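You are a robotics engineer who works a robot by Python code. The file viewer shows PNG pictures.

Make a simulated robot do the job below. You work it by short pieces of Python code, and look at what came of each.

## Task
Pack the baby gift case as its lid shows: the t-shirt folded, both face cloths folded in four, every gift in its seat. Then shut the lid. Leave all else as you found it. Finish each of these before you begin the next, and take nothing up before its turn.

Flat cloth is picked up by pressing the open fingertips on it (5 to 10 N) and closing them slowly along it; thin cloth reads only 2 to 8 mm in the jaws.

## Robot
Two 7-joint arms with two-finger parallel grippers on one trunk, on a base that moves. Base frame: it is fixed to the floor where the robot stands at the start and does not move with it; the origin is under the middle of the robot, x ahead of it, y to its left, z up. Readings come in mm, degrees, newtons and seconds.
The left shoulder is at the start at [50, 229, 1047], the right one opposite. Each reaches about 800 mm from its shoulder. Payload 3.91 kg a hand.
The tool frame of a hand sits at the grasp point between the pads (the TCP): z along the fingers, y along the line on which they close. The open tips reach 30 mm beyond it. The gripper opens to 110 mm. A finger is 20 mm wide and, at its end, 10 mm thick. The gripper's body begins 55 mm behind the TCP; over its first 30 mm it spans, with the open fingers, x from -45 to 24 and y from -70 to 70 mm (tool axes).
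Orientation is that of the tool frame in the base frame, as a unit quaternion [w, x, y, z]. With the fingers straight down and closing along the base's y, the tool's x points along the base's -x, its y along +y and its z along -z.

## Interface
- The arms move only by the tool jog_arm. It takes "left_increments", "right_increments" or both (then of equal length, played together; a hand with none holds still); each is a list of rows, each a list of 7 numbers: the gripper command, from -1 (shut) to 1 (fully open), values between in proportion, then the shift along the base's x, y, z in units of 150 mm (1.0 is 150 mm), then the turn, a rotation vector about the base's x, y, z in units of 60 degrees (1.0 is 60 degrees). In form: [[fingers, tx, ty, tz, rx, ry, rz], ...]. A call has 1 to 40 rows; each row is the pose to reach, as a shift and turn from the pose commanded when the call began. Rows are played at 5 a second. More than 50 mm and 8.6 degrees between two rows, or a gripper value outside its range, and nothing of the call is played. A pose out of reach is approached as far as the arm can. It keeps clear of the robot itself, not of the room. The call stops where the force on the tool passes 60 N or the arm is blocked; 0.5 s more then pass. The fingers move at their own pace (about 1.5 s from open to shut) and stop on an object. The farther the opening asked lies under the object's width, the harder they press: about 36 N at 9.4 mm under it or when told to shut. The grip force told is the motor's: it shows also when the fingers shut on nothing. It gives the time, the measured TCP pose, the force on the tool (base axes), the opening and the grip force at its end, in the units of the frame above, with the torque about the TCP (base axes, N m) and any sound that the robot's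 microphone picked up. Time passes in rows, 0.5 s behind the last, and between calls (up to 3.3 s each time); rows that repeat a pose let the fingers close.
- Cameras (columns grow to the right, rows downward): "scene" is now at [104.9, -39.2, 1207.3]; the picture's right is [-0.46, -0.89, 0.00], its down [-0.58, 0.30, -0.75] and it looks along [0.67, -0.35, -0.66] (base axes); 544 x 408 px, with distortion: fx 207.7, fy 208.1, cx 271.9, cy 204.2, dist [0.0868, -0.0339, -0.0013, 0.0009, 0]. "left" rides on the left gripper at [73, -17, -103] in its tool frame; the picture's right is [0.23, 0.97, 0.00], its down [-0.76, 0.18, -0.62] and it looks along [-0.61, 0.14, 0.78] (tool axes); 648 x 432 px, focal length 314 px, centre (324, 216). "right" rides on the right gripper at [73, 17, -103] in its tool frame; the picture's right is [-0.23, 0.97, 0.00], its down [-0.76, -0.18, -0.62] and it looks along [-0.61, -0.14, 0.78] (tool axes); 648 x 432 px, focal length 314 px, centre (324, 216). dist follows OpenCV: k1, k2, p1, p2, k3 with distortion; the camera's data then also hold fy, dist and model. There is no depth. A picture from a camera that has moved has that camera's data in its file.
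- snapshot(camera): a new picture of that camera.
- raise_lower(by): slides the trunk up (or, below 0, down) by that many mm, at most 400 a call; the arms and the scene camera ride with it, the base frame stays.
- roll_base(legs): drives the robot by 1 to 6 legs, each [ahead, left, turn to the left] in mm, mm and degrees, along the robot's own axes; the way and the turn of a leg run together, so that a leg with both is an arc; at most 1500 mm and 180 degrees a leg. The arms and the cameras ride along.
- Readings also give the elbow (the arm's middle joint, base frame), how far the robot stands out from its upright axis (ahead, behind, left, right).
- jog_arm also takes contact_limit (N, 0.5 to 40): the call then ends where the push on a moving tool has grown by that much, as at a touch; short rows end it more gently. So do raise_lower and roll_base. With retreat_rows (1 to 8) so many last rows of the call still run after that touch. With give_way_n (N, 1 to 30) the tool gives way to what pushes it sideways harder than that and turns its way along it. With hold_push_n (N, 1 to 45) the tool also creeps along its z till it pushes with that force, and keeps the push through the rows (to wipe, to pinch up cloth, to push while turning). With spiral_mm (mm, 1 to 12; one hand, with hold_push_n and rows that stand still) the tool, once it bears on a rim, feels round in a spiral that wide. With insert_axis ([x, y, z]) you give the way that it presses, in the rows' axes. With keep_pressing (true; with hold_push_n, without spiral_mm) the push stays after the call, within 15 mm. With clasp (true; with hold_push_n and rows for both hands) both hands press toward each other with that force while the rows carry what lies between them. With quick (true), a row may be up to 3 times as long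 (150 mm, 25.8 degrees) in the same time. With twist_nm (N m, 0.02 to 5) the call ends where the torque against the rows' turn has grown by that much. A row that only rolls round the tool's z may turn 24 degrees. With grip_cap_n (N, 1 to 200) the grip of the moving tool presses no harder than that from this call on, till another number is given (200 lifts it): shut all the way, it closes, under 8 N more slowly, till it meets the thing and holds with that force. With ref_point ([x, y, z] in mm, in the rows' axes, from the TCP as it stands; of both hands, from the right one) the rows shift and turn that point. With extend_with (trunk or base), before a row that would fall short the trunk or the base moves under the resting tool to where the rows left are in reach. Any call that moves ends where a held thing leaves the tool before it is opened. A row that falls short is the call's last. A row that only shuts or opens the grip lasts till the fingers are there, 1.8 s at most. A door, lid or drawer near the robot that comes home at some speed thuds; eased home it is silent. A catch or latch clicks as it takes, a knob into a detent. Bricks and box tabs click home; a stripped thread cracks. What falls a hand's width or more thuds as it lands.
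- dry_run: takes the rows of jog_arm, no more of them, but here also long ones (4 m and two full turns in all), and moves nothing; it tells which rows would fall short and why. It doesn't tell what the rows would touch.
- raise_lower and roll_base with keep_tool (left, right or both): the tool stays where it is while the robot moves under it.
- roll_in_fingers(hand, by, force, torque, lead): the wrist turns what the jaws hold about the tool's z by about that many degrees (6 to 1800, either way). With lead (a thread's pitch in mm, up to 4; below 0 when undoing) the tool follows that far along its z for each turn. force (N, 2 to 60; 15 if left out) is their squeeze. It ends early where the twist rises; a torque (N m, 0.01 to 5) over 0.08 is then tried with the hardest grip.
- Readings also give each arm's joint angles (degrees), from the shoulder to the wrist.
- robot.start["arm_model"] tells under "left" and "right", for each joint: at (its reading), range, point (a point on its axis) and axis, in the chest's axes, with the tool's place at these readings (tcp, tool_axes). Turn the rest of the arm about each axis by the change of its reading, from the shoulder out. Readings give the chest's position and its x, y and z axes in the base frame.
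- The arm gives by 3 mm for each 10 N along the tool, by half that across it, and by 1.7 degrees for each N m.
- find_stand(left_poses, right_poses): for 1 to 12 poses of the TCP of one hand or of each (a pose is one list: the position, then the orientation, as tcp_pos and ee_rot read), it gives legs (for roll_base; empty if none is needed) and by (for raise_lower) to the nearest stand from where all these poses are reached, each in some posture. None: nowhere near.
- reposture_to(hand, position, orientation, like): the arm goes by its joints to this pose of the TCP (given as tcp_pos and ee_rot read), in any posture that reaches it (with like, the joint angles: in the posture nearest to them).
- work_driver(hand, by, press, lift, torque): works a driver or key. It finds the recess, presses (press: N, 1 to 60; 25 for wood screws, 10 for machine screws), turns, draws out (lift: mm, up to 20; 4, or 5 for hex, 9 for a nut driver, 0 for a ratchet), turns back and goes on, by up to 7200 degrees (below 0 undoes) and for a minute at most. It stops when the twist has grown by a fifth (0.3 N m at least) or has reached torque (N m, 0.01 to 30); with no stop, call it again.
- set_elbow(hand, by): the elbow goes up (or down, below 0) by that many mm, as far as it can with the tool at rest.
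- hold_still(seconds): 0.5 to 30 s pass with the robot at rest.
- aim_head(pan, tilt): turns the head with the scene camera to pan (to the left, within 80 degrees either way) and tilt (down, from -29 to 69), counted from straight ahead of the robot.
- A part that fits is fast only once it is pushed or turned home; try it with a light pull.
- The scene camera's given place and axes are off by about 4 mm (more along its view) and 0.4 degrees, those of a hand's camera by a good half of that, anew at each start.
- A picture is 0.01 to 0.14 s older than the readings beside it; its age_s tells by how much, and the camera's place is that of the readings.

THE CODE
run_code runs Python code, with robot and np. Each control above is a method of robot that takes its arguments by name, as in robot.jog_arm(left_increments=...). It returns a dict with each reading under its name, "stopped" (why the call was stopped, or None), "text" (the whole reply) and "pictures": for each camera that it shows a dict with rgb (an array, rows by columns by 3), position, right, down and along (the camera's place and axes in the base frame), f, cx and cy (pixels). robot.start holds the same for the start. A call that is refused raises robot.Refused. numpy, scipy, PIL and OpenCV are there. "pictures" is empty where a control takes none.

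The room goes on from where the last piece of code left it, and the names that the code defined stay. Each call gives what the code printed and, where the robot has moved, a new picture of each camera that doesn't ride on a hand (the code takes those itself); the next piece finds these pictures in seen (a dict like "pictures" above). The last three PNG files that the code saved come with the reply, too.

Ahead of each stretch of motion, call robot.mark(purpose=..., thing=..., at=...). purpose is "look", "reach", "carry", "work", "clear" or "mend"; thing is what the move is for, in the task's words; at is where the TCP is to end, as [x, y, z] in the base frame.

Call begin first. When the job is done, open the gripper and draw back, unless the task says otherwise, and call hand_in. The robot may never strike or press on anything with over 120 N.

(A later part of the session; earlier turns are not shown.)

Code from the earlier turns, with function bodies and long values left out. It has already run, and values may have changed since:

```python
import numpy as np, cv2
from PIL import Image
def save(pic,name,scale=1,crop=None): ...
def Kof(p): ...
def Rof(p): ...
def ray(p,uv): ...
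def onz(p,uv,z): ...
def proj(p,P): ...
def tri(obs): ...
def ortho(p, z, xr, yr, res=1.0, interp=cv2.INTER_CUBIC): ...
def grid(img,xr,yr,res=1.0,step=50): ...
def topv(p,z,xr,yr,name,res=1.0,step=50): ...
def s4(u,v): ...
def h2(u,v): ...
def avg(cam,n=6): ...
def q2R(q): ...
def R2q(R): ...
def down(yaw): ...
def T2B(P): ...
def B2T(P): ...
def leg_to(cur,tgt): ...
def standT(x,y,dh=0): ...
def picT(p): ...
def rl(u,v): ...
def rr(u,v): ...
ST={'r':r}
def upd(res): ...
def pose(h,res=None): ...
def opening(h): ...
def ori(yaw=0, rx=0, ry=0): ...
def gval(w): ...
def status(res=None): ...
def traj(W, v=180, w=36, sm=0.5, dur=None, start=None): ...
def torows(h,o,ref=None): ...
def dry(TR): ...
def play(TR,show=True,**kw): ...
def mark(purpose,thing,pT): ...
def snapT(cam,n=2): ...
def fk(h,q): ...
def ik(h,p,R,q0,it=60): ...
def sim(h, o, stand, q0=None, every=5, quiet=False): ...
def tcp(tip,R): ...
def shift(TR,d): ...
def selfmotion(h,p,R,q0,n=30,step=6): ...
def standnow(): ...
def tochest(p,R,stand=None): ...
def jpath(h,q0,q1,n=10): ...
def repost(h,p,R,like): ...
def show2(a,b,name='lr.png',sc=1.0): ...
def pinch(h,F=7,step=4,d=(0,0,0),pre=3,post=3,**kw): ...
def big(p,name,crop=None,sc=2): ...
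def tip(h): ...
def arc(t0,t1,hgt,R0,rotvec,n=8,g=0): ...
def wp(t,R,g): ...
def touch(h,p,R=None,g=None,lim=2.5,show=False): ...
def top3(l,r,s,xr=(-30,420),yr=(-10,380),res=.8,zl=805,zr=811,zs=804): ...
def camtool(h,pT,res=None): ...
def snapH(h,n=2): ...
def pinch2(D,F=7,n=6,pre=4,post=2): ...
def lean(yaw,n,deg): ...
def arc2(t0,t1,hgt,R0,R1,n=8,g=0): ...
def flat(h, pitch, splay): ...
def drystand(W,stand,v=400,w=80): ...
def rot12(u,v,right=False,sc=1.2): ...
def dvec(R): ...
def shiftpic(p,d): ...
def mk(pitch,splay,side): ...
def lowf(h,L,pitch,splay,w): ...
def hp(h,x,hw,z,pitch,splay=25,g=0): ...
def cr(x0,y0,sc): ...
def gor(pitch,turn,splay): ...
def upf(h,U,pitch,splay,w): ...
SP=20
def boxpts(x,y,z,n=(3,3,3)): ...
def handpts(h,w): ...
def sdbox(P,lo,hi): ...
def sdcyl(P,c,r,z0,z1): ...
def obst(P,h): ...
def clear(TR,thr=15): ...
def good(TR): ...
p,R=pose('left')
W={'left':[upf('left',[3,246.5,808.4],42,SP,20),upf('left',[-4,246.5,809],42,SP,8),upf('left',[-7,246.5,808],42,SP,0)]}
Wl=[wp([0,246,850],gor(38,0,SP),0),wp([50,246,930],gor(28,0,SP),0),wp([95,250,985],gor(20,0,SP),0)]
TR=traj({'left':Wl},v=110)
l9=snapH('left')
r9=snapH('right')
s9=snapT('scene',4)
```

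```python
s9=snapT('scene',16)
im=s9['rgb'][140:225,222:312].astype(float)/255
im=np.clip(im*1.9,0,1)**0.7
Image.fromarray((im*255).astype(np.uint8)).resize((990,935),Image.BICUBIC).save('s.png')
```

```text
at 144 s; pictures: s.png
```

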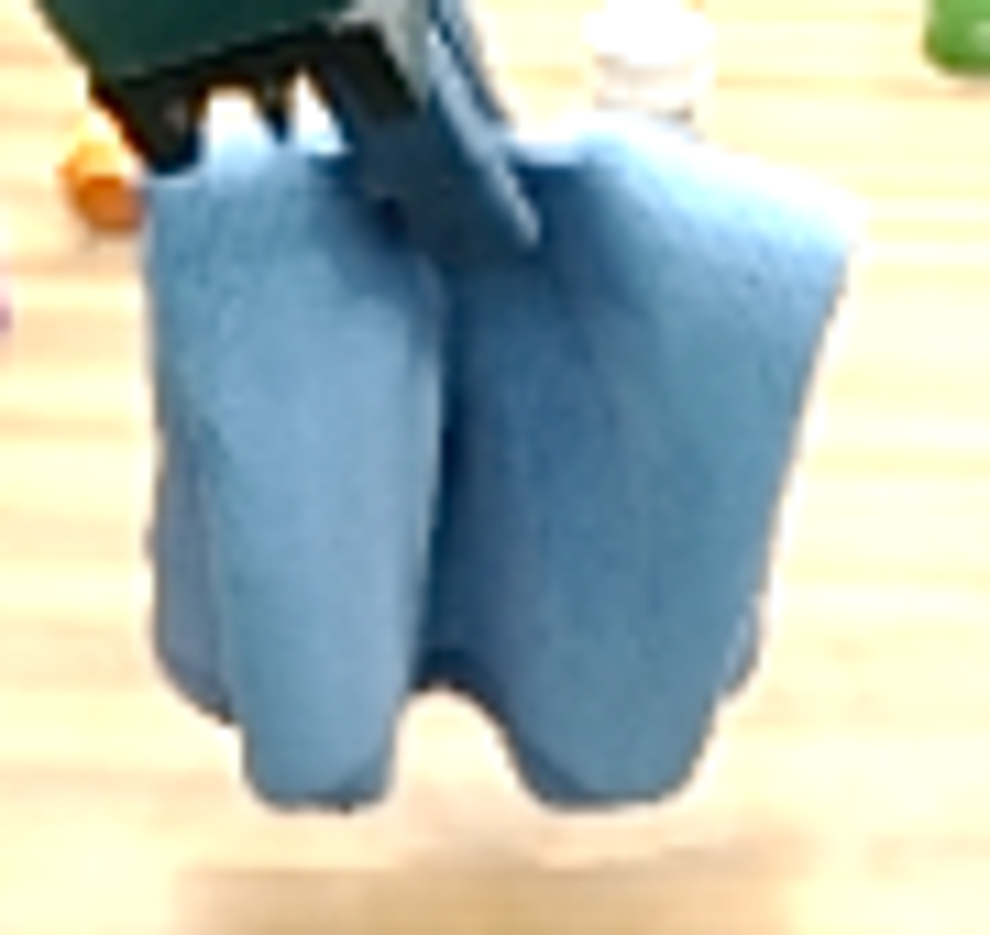

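```python
mark('mend','t-shirt (lay it down to refold with its front outside)',[200,250,850])
upd(robot.roll_base(legs=[leg_to(ST['r']['robot x, y, heading'],standT(-255,238))])); status()
Rf=gor(25,0,SP)
W={'left':[wp([372,243,975],Rf,0),wp([368,243,950],Rf,0),wp([335,243,928],Rf,0),wp([292,243,892],Rf,0),wp([250,243,852],Rf,0),wp([212,243,818],gor(30,0,SP),0)]}
TR=traj(W,v=[150,70,90,90,90,80],sm=0.4); clear(TR)
if good(TR): play(TR)
l9=snapH('left'); s9=snapT('scene',4); big(l9,'l.png'); topv(s9,810,(100,450),(100,400),'top.png',.5,25)
```

```text
t 145.6 stopped None
left p [ 235.   258.6 1010.3] z [ 0.32 -0.33 -0.89] y [-0.94 -0.   -0.34] F [ 0.4  0.2 -0.6] open 4.7 gf 35.3 elb [  69.  595. 1111.] q [102, 28, -81, 98, -89, 78, -20]
right p [162.8 -15.5 982.1] z [-0.01  0.05 -1.  ] y [0.4  0.91 0.04] F [0.4 0.2 0.4] open 28.2 gf 0.0 elb [ -30. -241. 1094.] q [104, 58, -84, 108, -75, 102, -104]
base [-253.  242.] 0.3 chest z 1048.9 out [530.0, 300.0, 420.0, 550.0]
  >> stops so far: 1, the hardest at 68 N
clear left 20 {('fing', 'table'): (9.5, 20)}
dry 20 rows: every row is in reach
t 150.2 stopped None
left p [198.4 253.4 842.5] z [ 0.47 -0.34 -0.81] y [-0.87 -0.   -0.5 ] F [0.5 0.5 0.1] open 4.7 gf 36.3 elb [  66.  614. 1025.] q [85, 32, -95, 117, -127, 64, -1]
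right p [163.2 -15.6 982.3] z [-0.01  0.05 -1.  ] y [0.4  0.91 0.04] F [0.4 0.2 0.2] open 28.2 gf 0.1 elb [ -29. -241. 1094.] q [104, 58, -84, 107, -75, 102, -104]
base [-255.  240.] 0.2 chest z 1048.5 out [480.0, 300.0, 440.0, 550.0]
  >> left joints allow a turn about the tool's z of: [220.0, -220.0]
  >> stops so far: 1, the hardest at 68 N
at 150 s; pictures: scene, l.png, top.png
```

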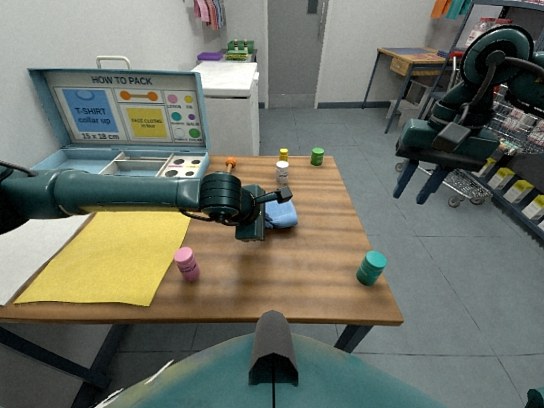

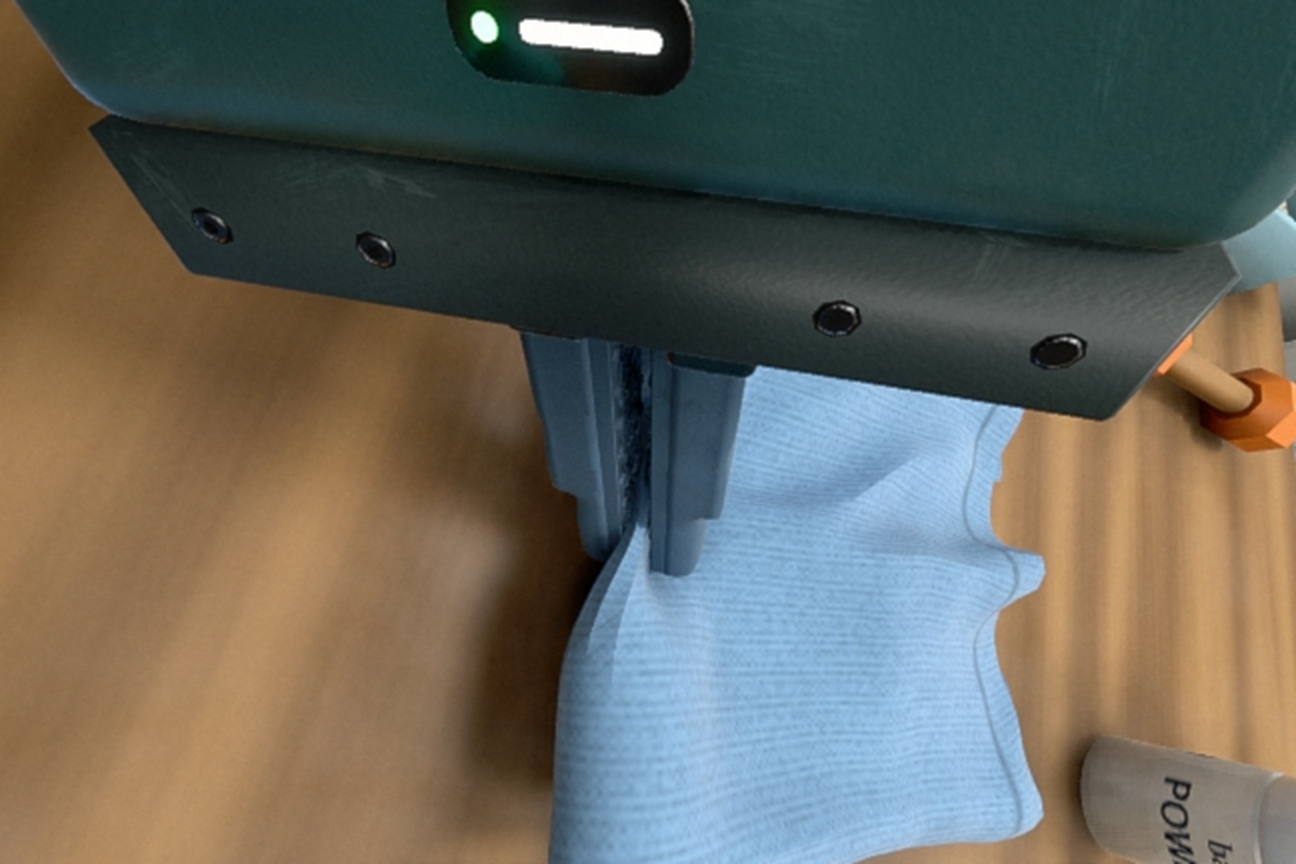

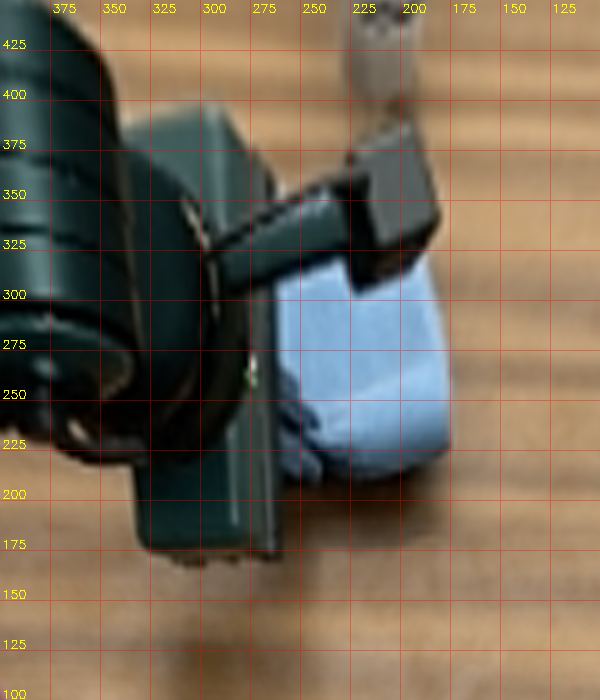

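```python
W={'left':[wp([213,243,821],gor(30,0,SP),16),wp([186,250,826],gor(30,0,SP),22),wp([190,255,890],gor(20,-15,12),30),wp([290,250,900],ori(20,ry=-12),40),wp([318,246,880],ori(0,ry=-15),40)]}
TR=traj(W,v=[40,60,150,180,120],sm=0.4); clear(TR)
mark('reach','t-shirt (hem)',W['left'][-1][0])
if good(TR): play(TR)
l9=snapH('left'); s9=snapT('scene',4); big(l9,'l.png'); top3(l9,None,s9,(150,430),(120,380),.45,815,0,815)
```

```text
clear left 19 {('fing', 'table'): (8.7, 1)}
dry 19 rows: every row is in reach
t 155.3 stopped None
left p [308.9 245.6 908.6] z [ 0.26 -0.   -0.97] y [ 0.  1. -0.] F [0.  0.4 0. ] open 39.1 gf 0.1 elb [  99.  501. 1091.] q [98, 9, -94, 71, -95, 83, -118]
right p [163.2 -15.7 982.2] z [-0.01  0.05 -1.  ] y [0.4  0.91 0.04] F [0.2 0.3 0.1] open 28.2 gf 0.0 elb [ -29. -241. 1094.] q [104, 58, -84, 107, -75, 102, -104]
base [-255.  240.] 0.2 chest z 1048.4 out [600.0, 300.0, 320.0, 550.0]
  >> left joints allow a turn about the tool's z of: [50.0, -290.0]
  >> stops so far: 1, the hardest at 68 N
at 155 s; pictures: scene, l.png, top.png
```

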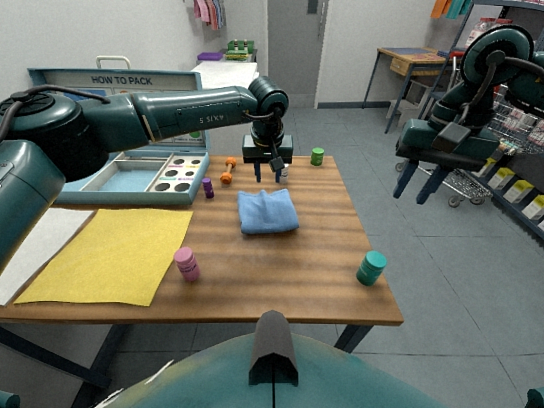

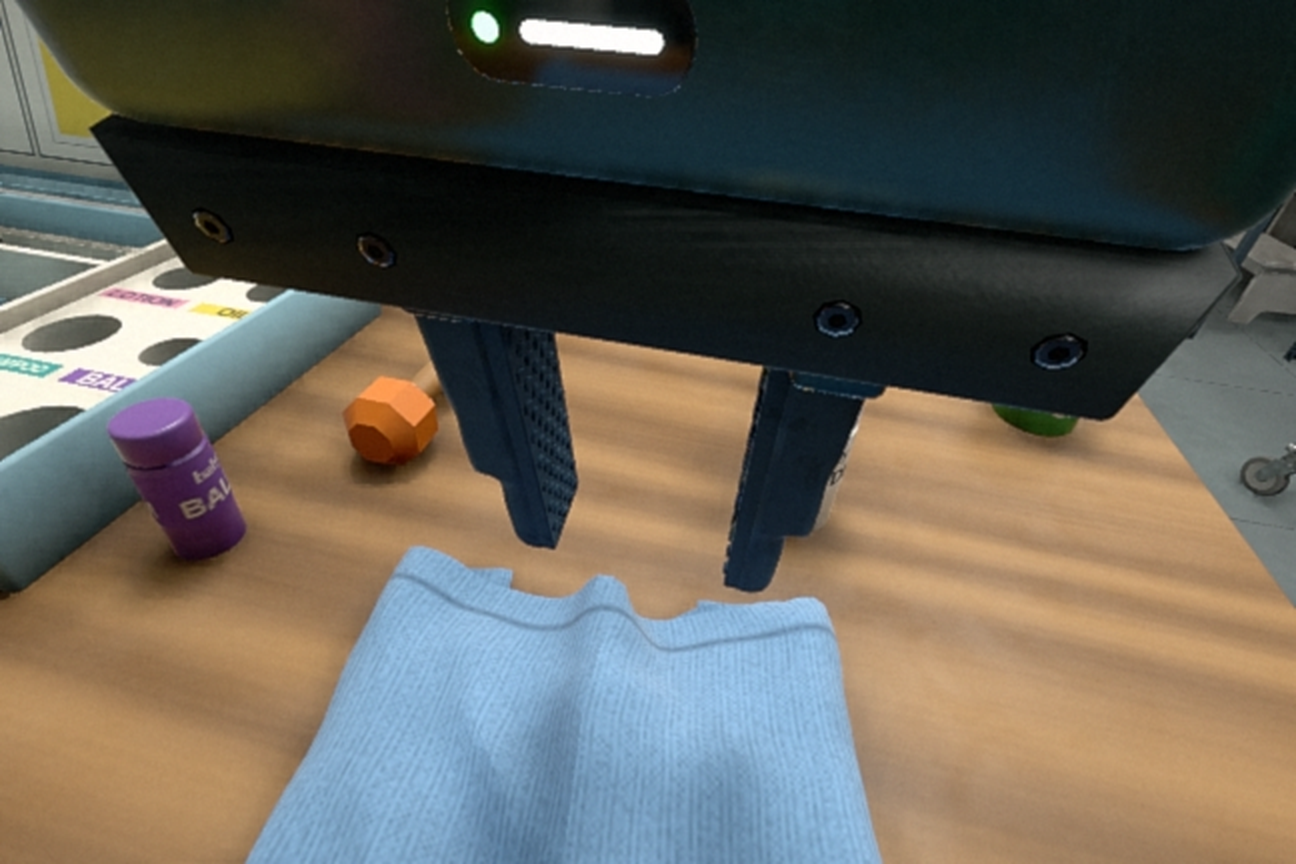

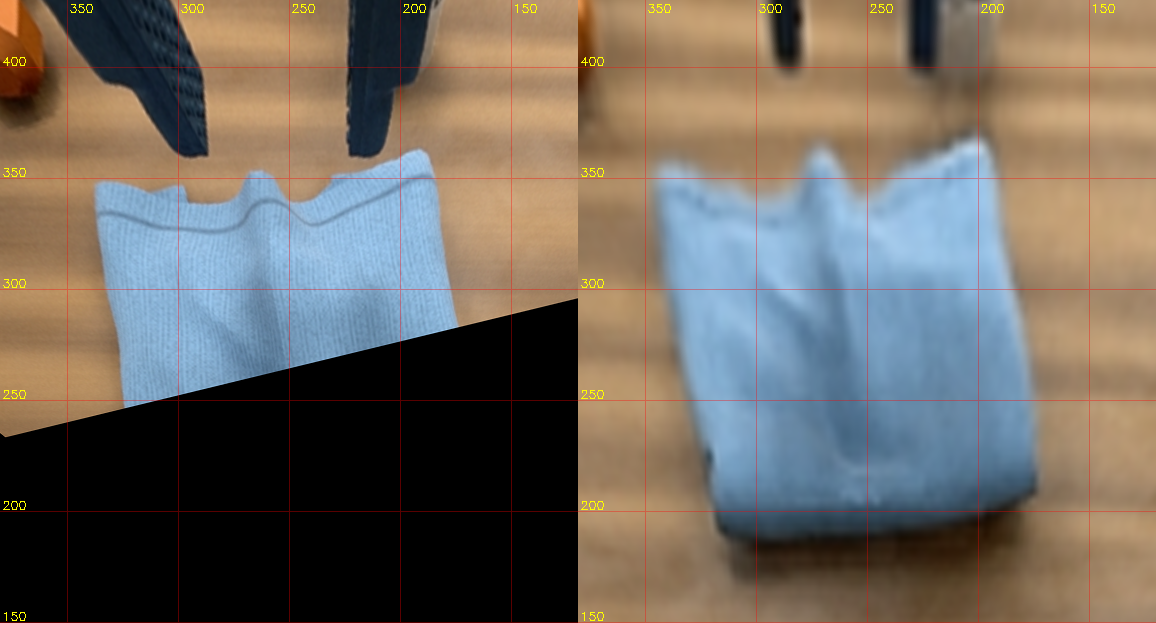

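```python
print(tri([(l9,proj(l9,[352,263,815])),(s9,proj(s9,[364,271,815]))]))
Rg=ori(8,ry=-10)
W={'left':[wp([330,259,845],Rg,36),wp([330,259,819],Rg,32),wp([330,259,819],Rg,0)]}
TR=traj(W,v=80,sm=0.3,dur=[0,0,0.8]); TR['left']+=[TR['left'][-1]]*2; clear(TR)
if good(TR):
    play(TR)
    mark('mend','t-shirt (unfold the half fold)',[45,235,850])
    W={'left':[wp([322,258,850],Rg,0),wp([290,254,890],Rg,0)]}
    play(traj(W,v=90,sm=0.3))
l9=snapH('left'); r9=snapH('right'); s9=snapT('scene',4); show2(l9,r9,sc=1.2); save(s9,'s.png',7,(200,130,350,260))
```

```text
(array([344.23266094, 265.35720441, 827.68881594]), [array([6. , 4.4]), array([1.5, 0.7])])
clear left 12 {}
dry 12 rows: every row is in reach
t 163.3 stopped None
left p [324.7 259.1 849.1] z [ 0.17  0.   -0.98] y [-0.14  0.99 -0.02] F [0.1 0.3 0.2] open 2.8 gf 35.8 elb [ 103.  491. 1056.] q [92, 8, -96, 63, -94, 80, -116]
right p [163.2 -15.6 982.2] z [-0.01  0.05 -1.  ] y [0.4  0.91 0.04] F [0.3 0.1 0.2] open 28.2 gf 0.0 elb [ -29. -241. 1094.] q [104, 58, -84, 107, -75, 102, -104]
base [-255.  240.] 0.2 chest z 1048.4 out [620.0, 300.0, 320.0, 550.0]
  >> left joints allow a turn about the tool's z of: [50.0, -290.0]
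  >> stops so far: 1, the hardest at 68 N
t 165.1 stopped None
left p [285.8 254.2 919.9] z [ 0.17 -0.   -0.98] y [-0.14  0.99 -0.03] F [ 0.2  0.2 -0.1] open 2.8 gf 36.3 elb [  96.  512. 1099.] q [100, 12, -94, 74, -89, 86, -109]
right p [163.2 -15.6 982.1] z [-0.01  0.05 -1.  ] y [0.4  0.91 0.04] F [0.2 0.  0. ] open 28.2 gf 0.1 elb [ -29. -241. 1094.] q [104, 58, -84, 108, -75, 102, -104]
base [-255.  240.] 0.2 chest z 1049.1 out [580.0, 300.0, 340.0, 550.0]
  >> left joints allow a turn about the tool's z of: [60.0, -280.0]
  >> stops so far: 1, the hardest at 68 N
at 165 s; pictures: scene, lr.png, s.png
```

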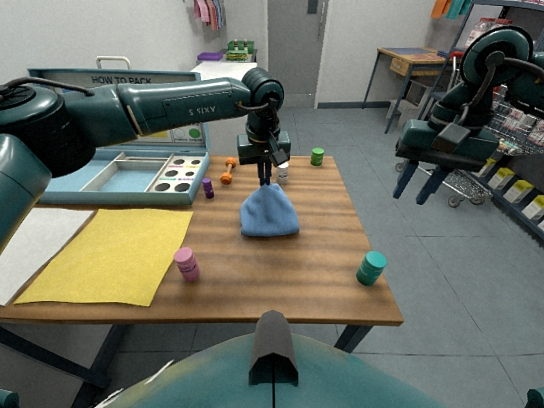

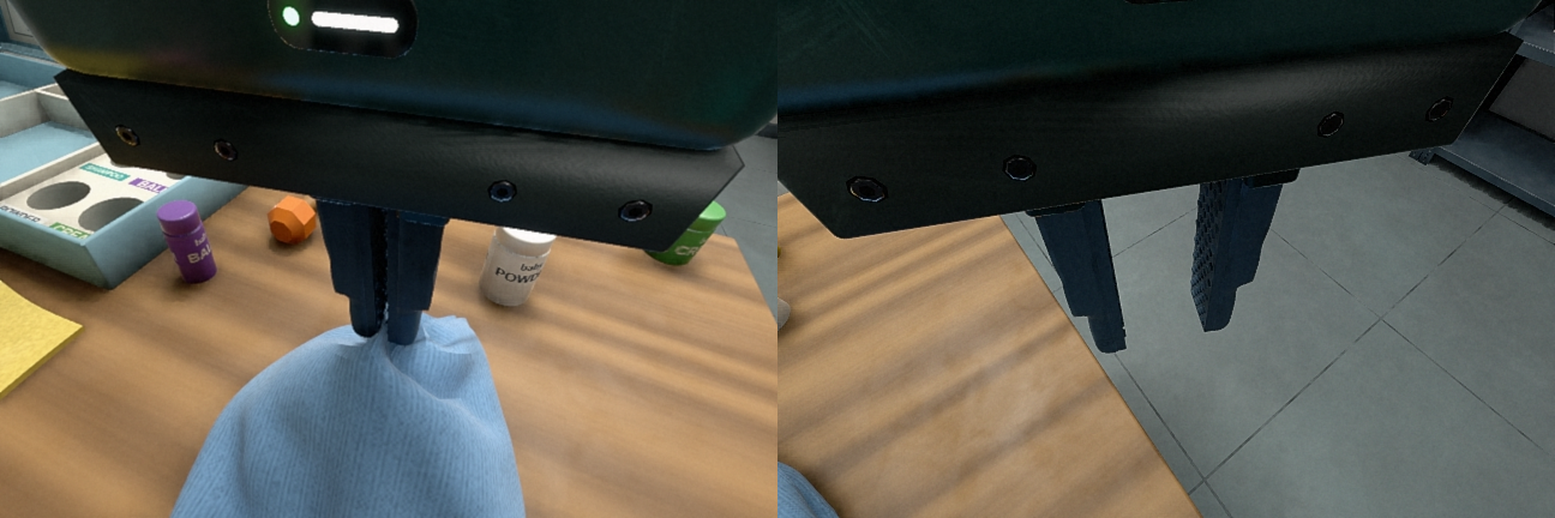

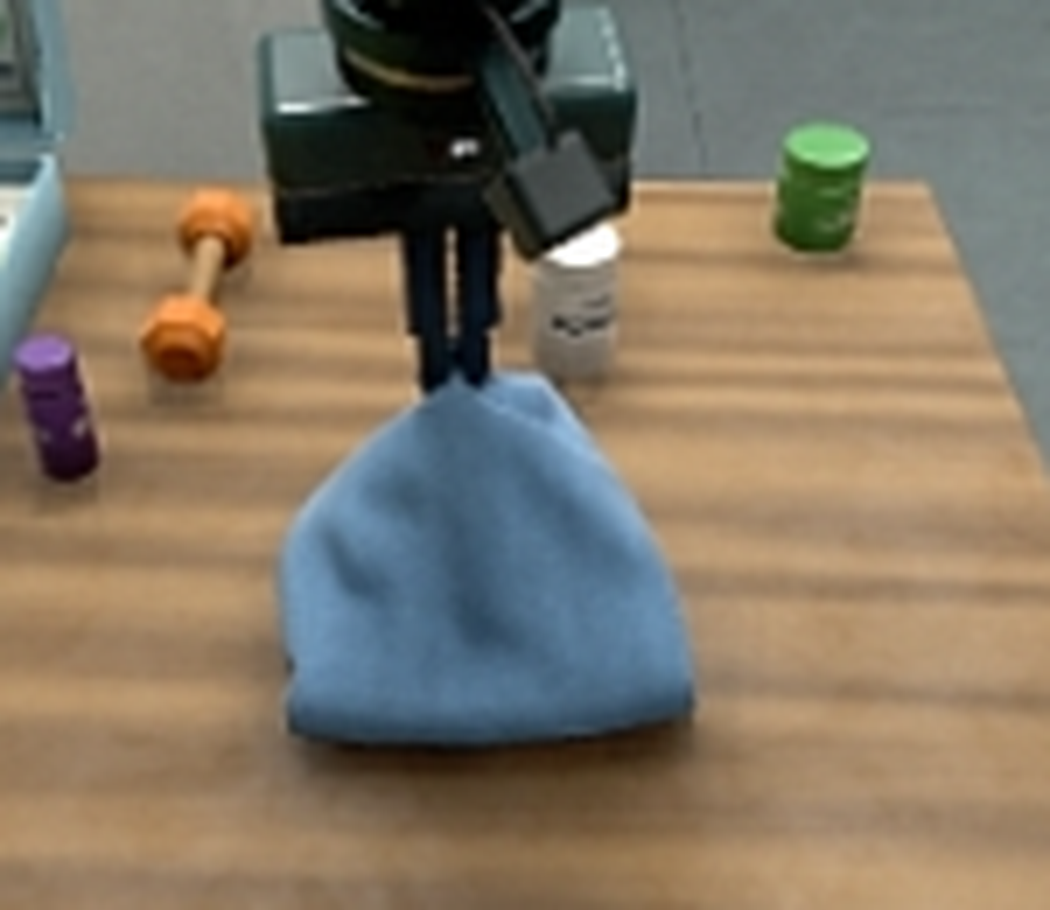

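```python
W={'left':[wp([230,248,930],ori(6,ry=-8),0),wp([160,243,925],ori(4,ry=-10),0),wp([90,240,875],ori(2,ry=-14),0),wp([42,243,825],ori(0,ry=-16),0)]}
TR=traj(W,v=140,sm=0.4); clear(TR)
if good(TR): play(TR)
l9=snapH('left'); r9=snapH('right'); s9=snapT('scene',4); show2(l9,r9,sc=1.2); save(s9,'s.png',6,(190,160,370,340))
```

```text
clear left 13 {}
dry 13 rows: every row is in reach
t 168.2 stopped None
left p [ 33.6 242.8 853.6] z [ 0.28 -0.   -0.96] y [ 0.  1. -0.] F [0.4 0.2 0.5] open 2.8 gf 35.2 elb [  97.  514. 1097.] q [100, 12, -100, 130, -102, 86, -61]
right p [163.2 -15.7 982.2] z [-0.01  0.05 -1.  ] y [0.4  0.91 0.04] F [0.3 0.1 0.1] open 28.2 gf 0.1 elb [ -29. -241. 1094.] q [104, 58, -84, 108, -75, 102, -104]
base [-255.  240.] 0.2 chest z 1049.1 out [470.0, 300.0, 340.0, 550.0]
  >> left joints allow a turn about the tool's z of: [110.0, -240.0]
  >> stops so far: 1, the hardest at 68 N
at 168 s; pictures: scene, lr.png, s.png
```

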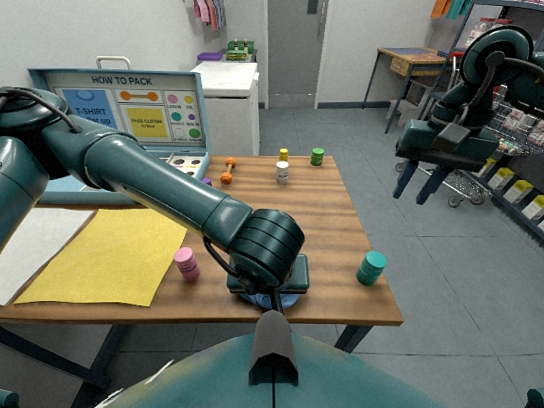

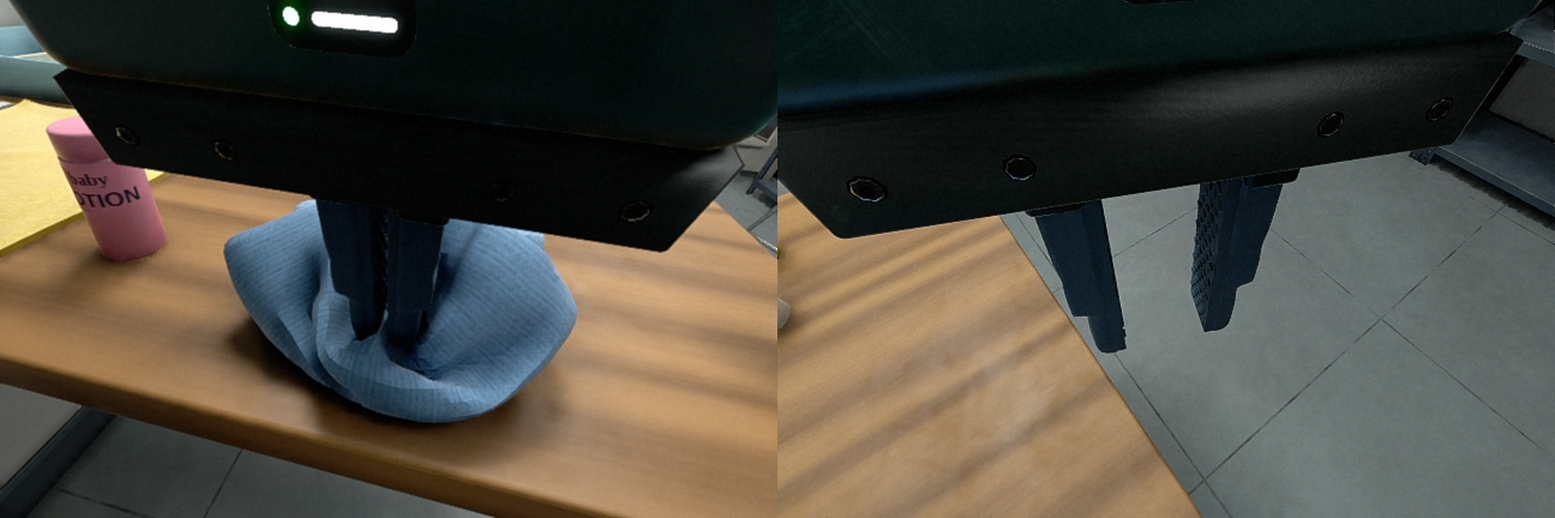

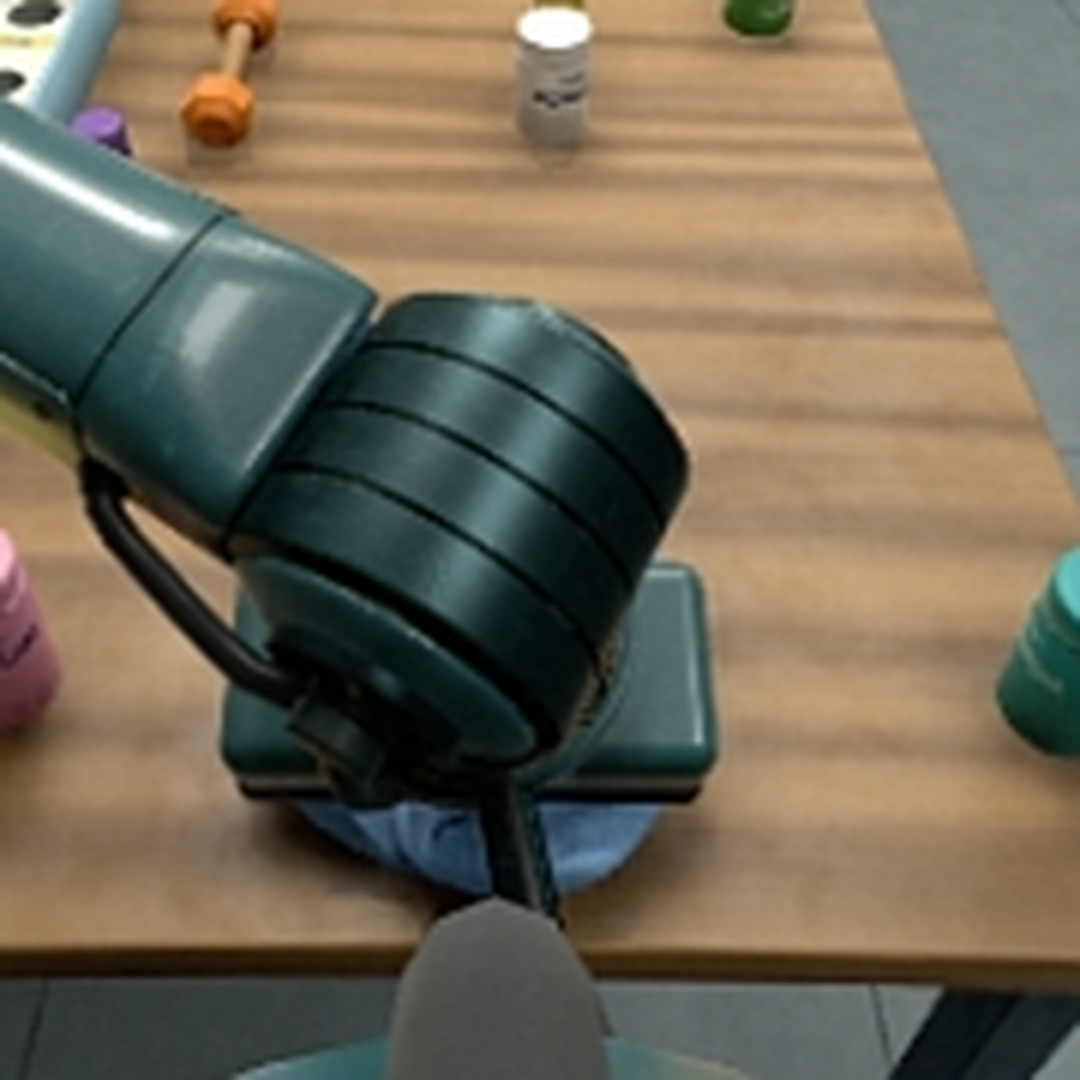

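```python
mark('mend','t-shirt (let it hang open)',[150,243,1060])
W={'left':[wp([70,243,900],ori(0,ry=-12),0),wp([150,243,1030],ori(0,ry=-15),0)]}
TR=traj(W,v=130,sm=0.4); clear(TR)
if good(TR): play(TR)
l9=snapH('left'); r9=snapH('right'); s9=snapT('scene',4); show2(l9,r9,sc=1.2); save(s9,'s.png',5,(170,110,370,320))
```

```text
clear left 11 {}
dry 11 rows: every row is in reach
t 171.3 stopped None
left p [ 141.9  243.  1059. ] z [ 0.26 -0.   -0.96] y [ 0.  1. -0.] F [ 0.   0.4 -0.5] open 2.8 gf 35.8 elb [  68.  536. 1178.] q [115, 16, -81, 100, -79, 100, -94]
right p [163.3 -15.5 982.2] z [-0.01  0.05 -1.  ] y [0.4  0.91 0.04] F [0.2 0.  0. ] open 28.2 gf 0.0 elb [ -29. -241. 1094.] q [104, 58, -84, 108, -75, 102, -104]
base [-255.  240.] 0.2 chest z 1049.0 out [470.0, 300.0, 350.0, 550.0]
  >> left joints allow a turn about the tool's z of: [80.0, -310.0]
  >> stops so far: 1, the hardest at 68 N
at 172 s; pictures: scene, lr.png, s.png
```

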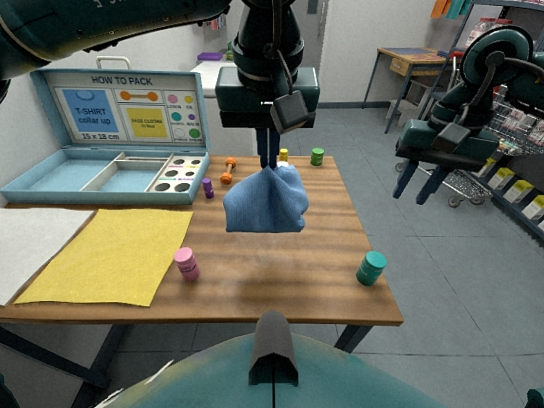

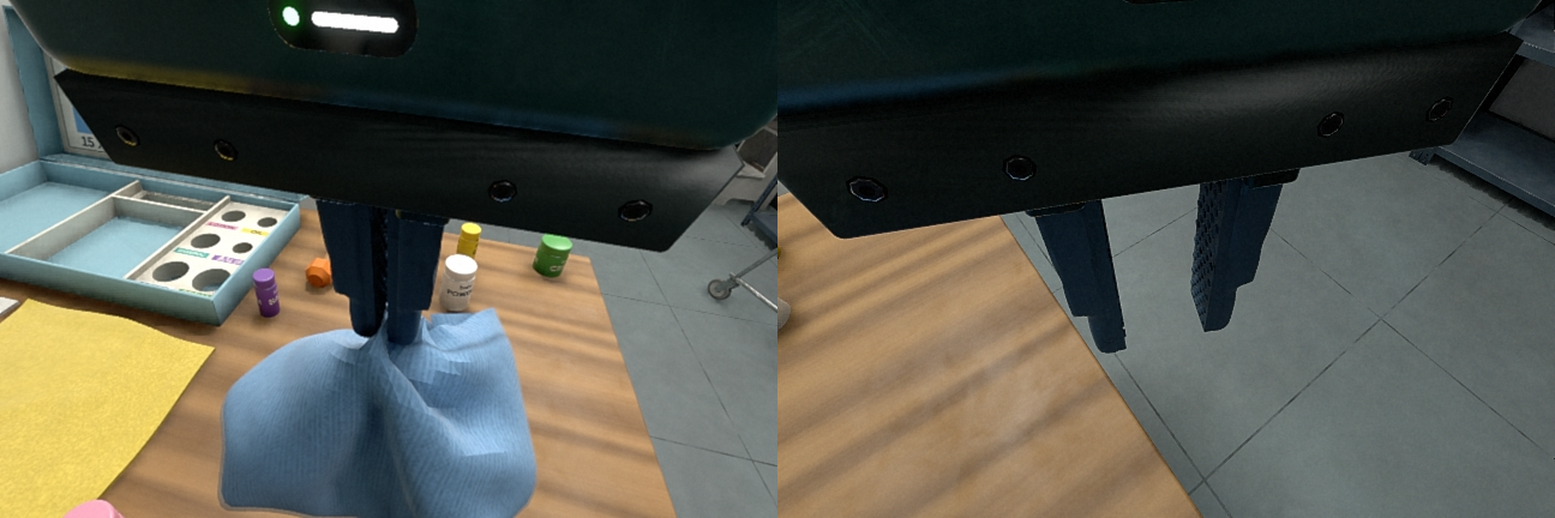

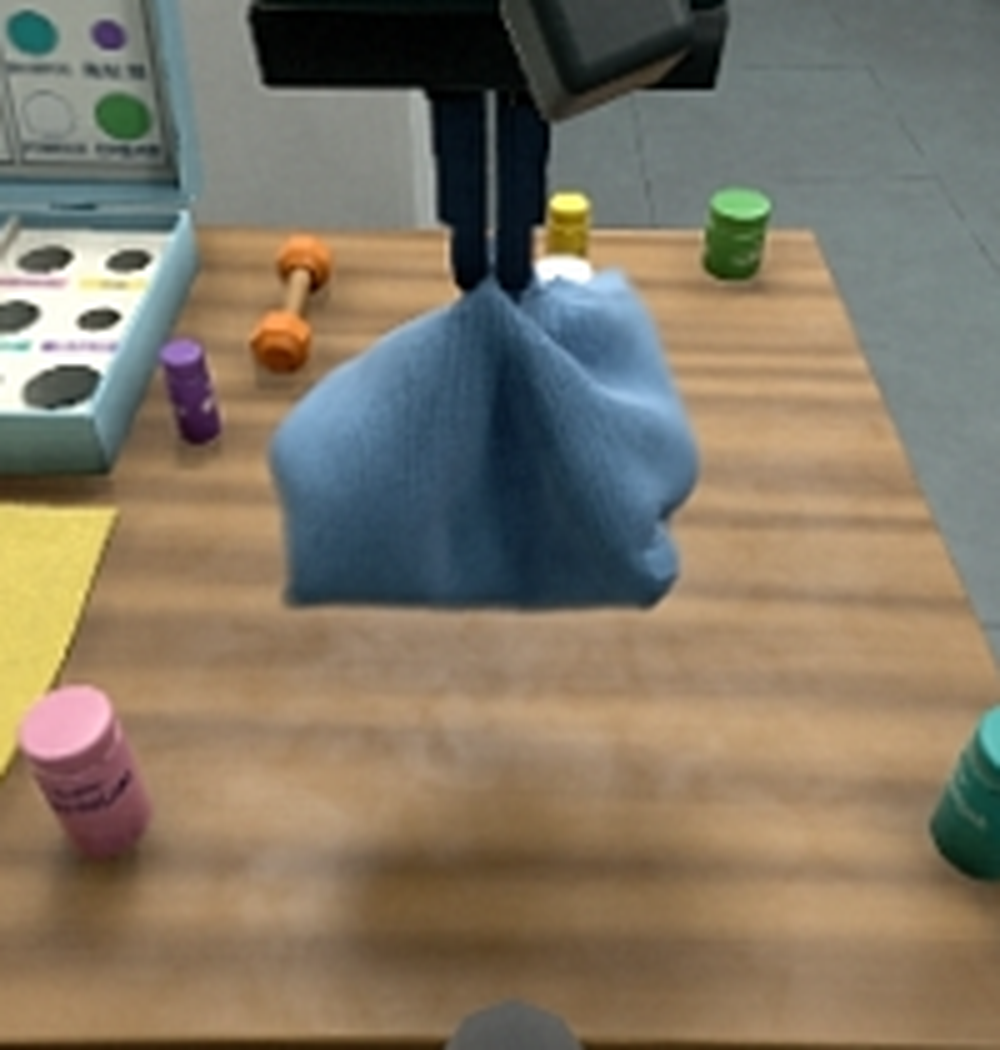

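```python
mark('mend','t-shirt (lay the open end at the table edge)',[15,243,850])
upd(robot.roll_base(legs=[leg_to(ST['r']['robot x, y, heading'],standT(-404,243))]))
Rg=ori(0,ry=-18)
W={'left':[wp([130,243,1010],Rg,0),wp([172,243,975],Rg,0),wp([165,243,950],Rg,0),wp([125,243,922],Rg,0),wp([85,243,888],Rg,0),wp([45,243,850],Rg,0),wp([12,243,818],Rg,0)]}
TR=traj(W,v=[150,120,70,90,90,90,80],sm=0.4); clear(TR)
if good(TR): play(TR)
l9=snapH('left'); r9=snapH('right'); s9=snapT('scene',4); show2(l9,r9,sc=1.2); save(s9,'s.png',7,(200,160,350,290))
```

```text
clear left 22 {('fing', 'table'): (14.4, 22)}
dry 22 rows: every row is in reach
t 179.0 stopped None
left p [  3.3 243.5 846.5] z [ 0.31 -0.   -0.95] y [-0.  1. -0.] F [0.1 0.3 0.5] open 2.8 gf 35.7 elb [ -53.  541. 1068.] q [94, 17, -98, 111, -107, 84, -83]
right p [ 13.4 -14.  982.3] z [-0.01  0.05 -1.  ] y [0.41 0.91 0.04] F [ 0.   0.  -0.1] open 28.2 gf 0.0 elb [-180. -239. 1094.] q [104, 58, -84, 108, -75, 102, -104]
base [-408.  244.] -0.1 chest z 1049.2 out [470.0, 300.0, 360.0, 550.0]
  >> left joints allow a turn about the tool's z of: [90.0, -270.0]
  >> stops so far: 1, the hardest at 68 N
at 179 s; pictures: scene, lr.png, s.png
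```

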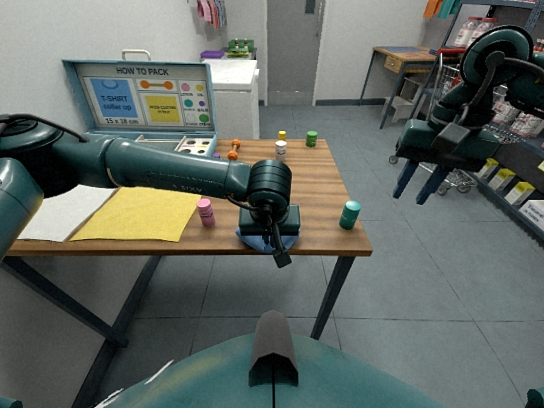

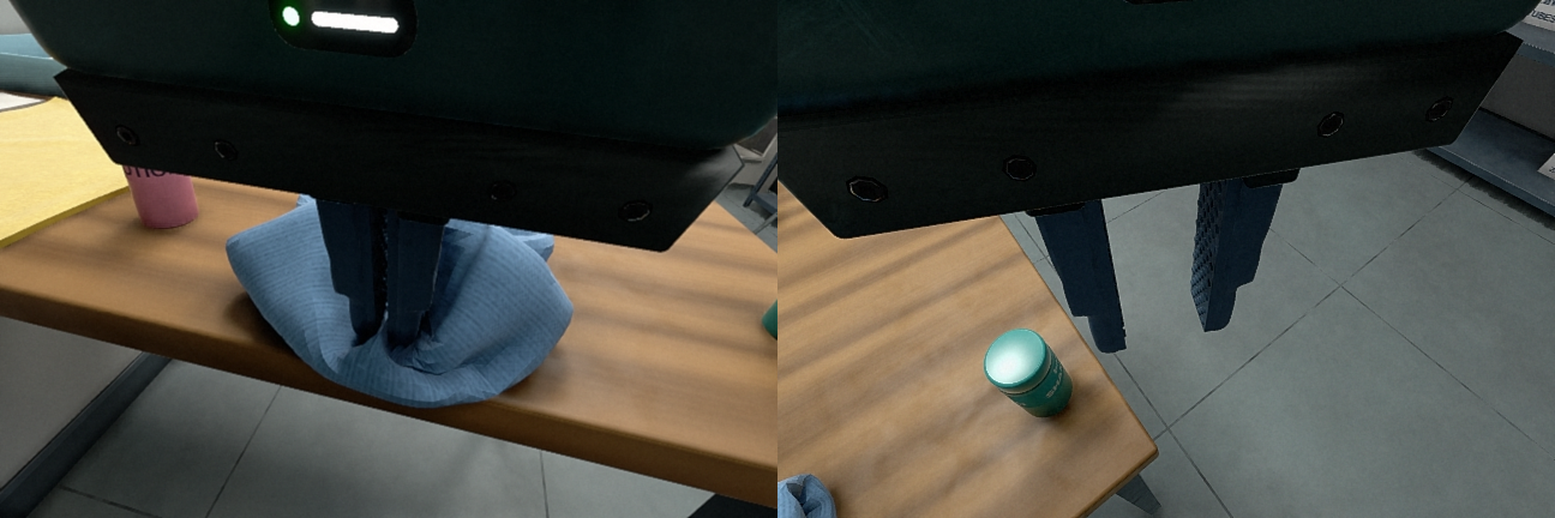

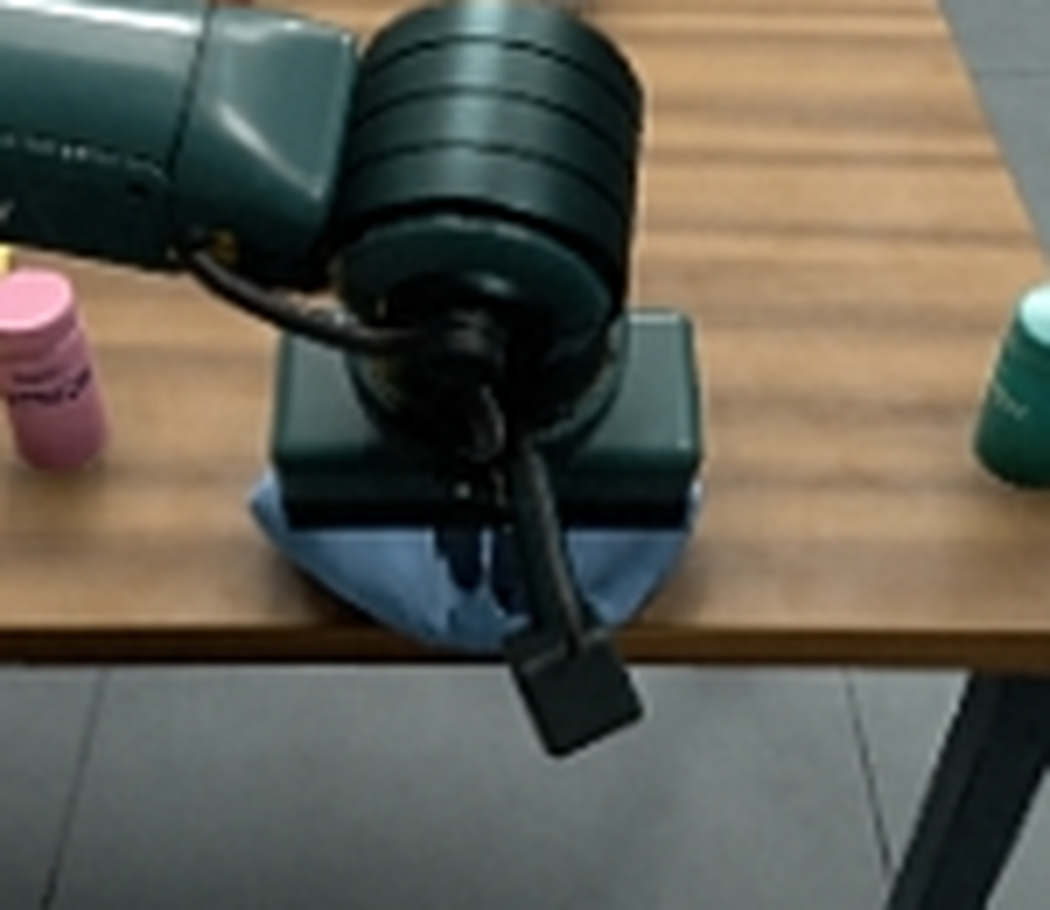

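```python
W={'left':[wp([50,243,880],ori(0,ry=-12),0),wp([110,243,975],ori(20,ry=-5),0),wp([150,243,1000],ori(100,ry=0),0),wp([160,243,985],ori(180,ry=-4),0),wp([150,243,950],ori(180,ry=-6),0),wp([112,243,920],ori(180,ry=-6),0),wp([74,243,885],ori(180,ry=-8),0),wp([36,243,848],ori(180,ry=-10),0),wp([4,243,818],ori(180,ry=-10),0)]}
TR=traj(W,v=[130,130,120,120,70,90,90,90,80],sm=0.4); clear(TR)
if good(TR): play(TR)
l9=snapH('left'); r9=snapH('right'); s9=snapT('scene',4); show2(l9,r9,sc=1.2); save(s9,'s.png',7,(200,160,350,290))
```

```text
clear left 46 {}
dry 46 rows: every row is in reach
t 190.5 stopped None
left p [ -1.9 242.4 847.3] z [ 0.18  0.   -0.98] y [-0. -1. -0.] F [0.1 0.4 0.4] open 2.5 gf 36.4 elb [ -56.  533. 1107.] q [102, 15, -105, 107, -93, 76, 92]
right p [ 13.4 -14.  982.3] z [-0.01  0.05 -1.  ] y [0.41 0.91 0.04] F [0.2 0.1 0.1] open 28.2 gf 0.1 elb [-180. -238. 1093.] q [104, 58, -84, 107, -75, 102, -104]
base [-408.  244.] -0.1 chest z 1048.3 out [480.0, 300.0, 350.0, 550.0]
  >> left joints allow a turn about the tool's z of: [260.0, -80.0]
  >> stops so far: 1, the hardest at 68 N
at 191 s; pictures: scene, lr.png, s.png
```

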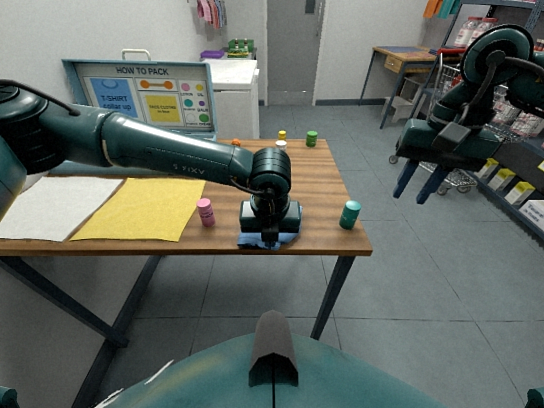

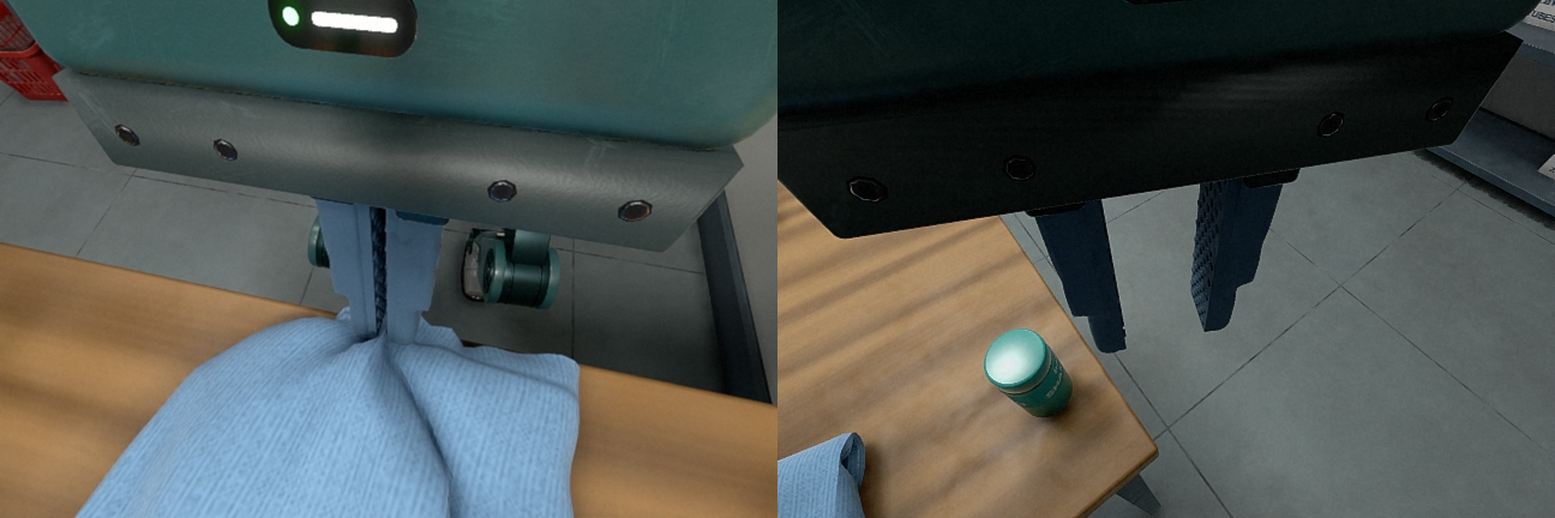

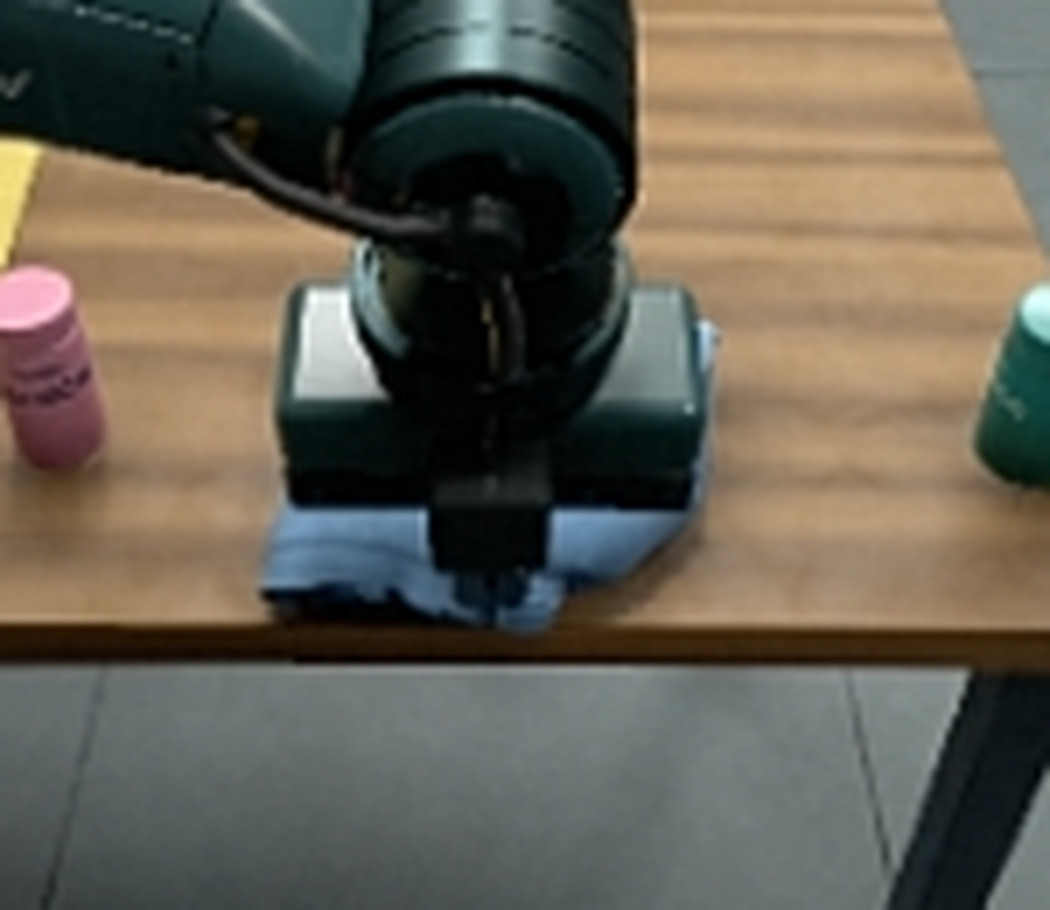

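```python
W={'left':[wp([-26,243,812],ori(180,ry=-10),0),wp([-26,243,812],ori(180,ry=-10),24),wp([-30,260,880],ori(165,ry=-10),34),wp([-40,370,900],flat('left',25,25),50)]}
TR=traj(W,v=[60,60,150,180],sm=0.3,dur=[0,0.5,0,0]); clear(TR)
mark('clear','t-shirt',W['left'][-1][0])
if good(TR): play(TR)
l9=snapH('left'); r9=snapH('right'); s9=snapT('scene',8); big(l9,'l.png'); save(s9,'s.png',10,(220,180,330,280))
```

```text
clear left 21 {}
dry 21 rows: every row is in reach
t 195.4 stopped None
left p [-50.6 382.3 924.7] z [ 0.39 -0.42 -0.82] y [-0.9   0.   -0.43] F [ 0.   0.6 -0.5] open 49.9 gf 0.1 elb [-218.  747. 1093.] q [109, 66, -102, 143, -100, 57, -14]
right p [ 13.4 -14.1 982.3] z [-0.01  0.05 -1.  ] y [0.41 0.91 0.04] F [0.1 0.  0.1] open 28.2 gf 0.1 elb [-180. -239. 1094.] q [104, 58, -84, 108, -75, 102, -104]
base [-408.  244.] -0.1 chest z 1049.2 out [470.0, 300.0, 560.0, 550.0]
  >> left joints allow a turn about the tool's z of: [160.0, -180.0]
  >> stops so far: 1, the hardest at 68 N
at 195 s; pictures: scene, l.png, s.png
```

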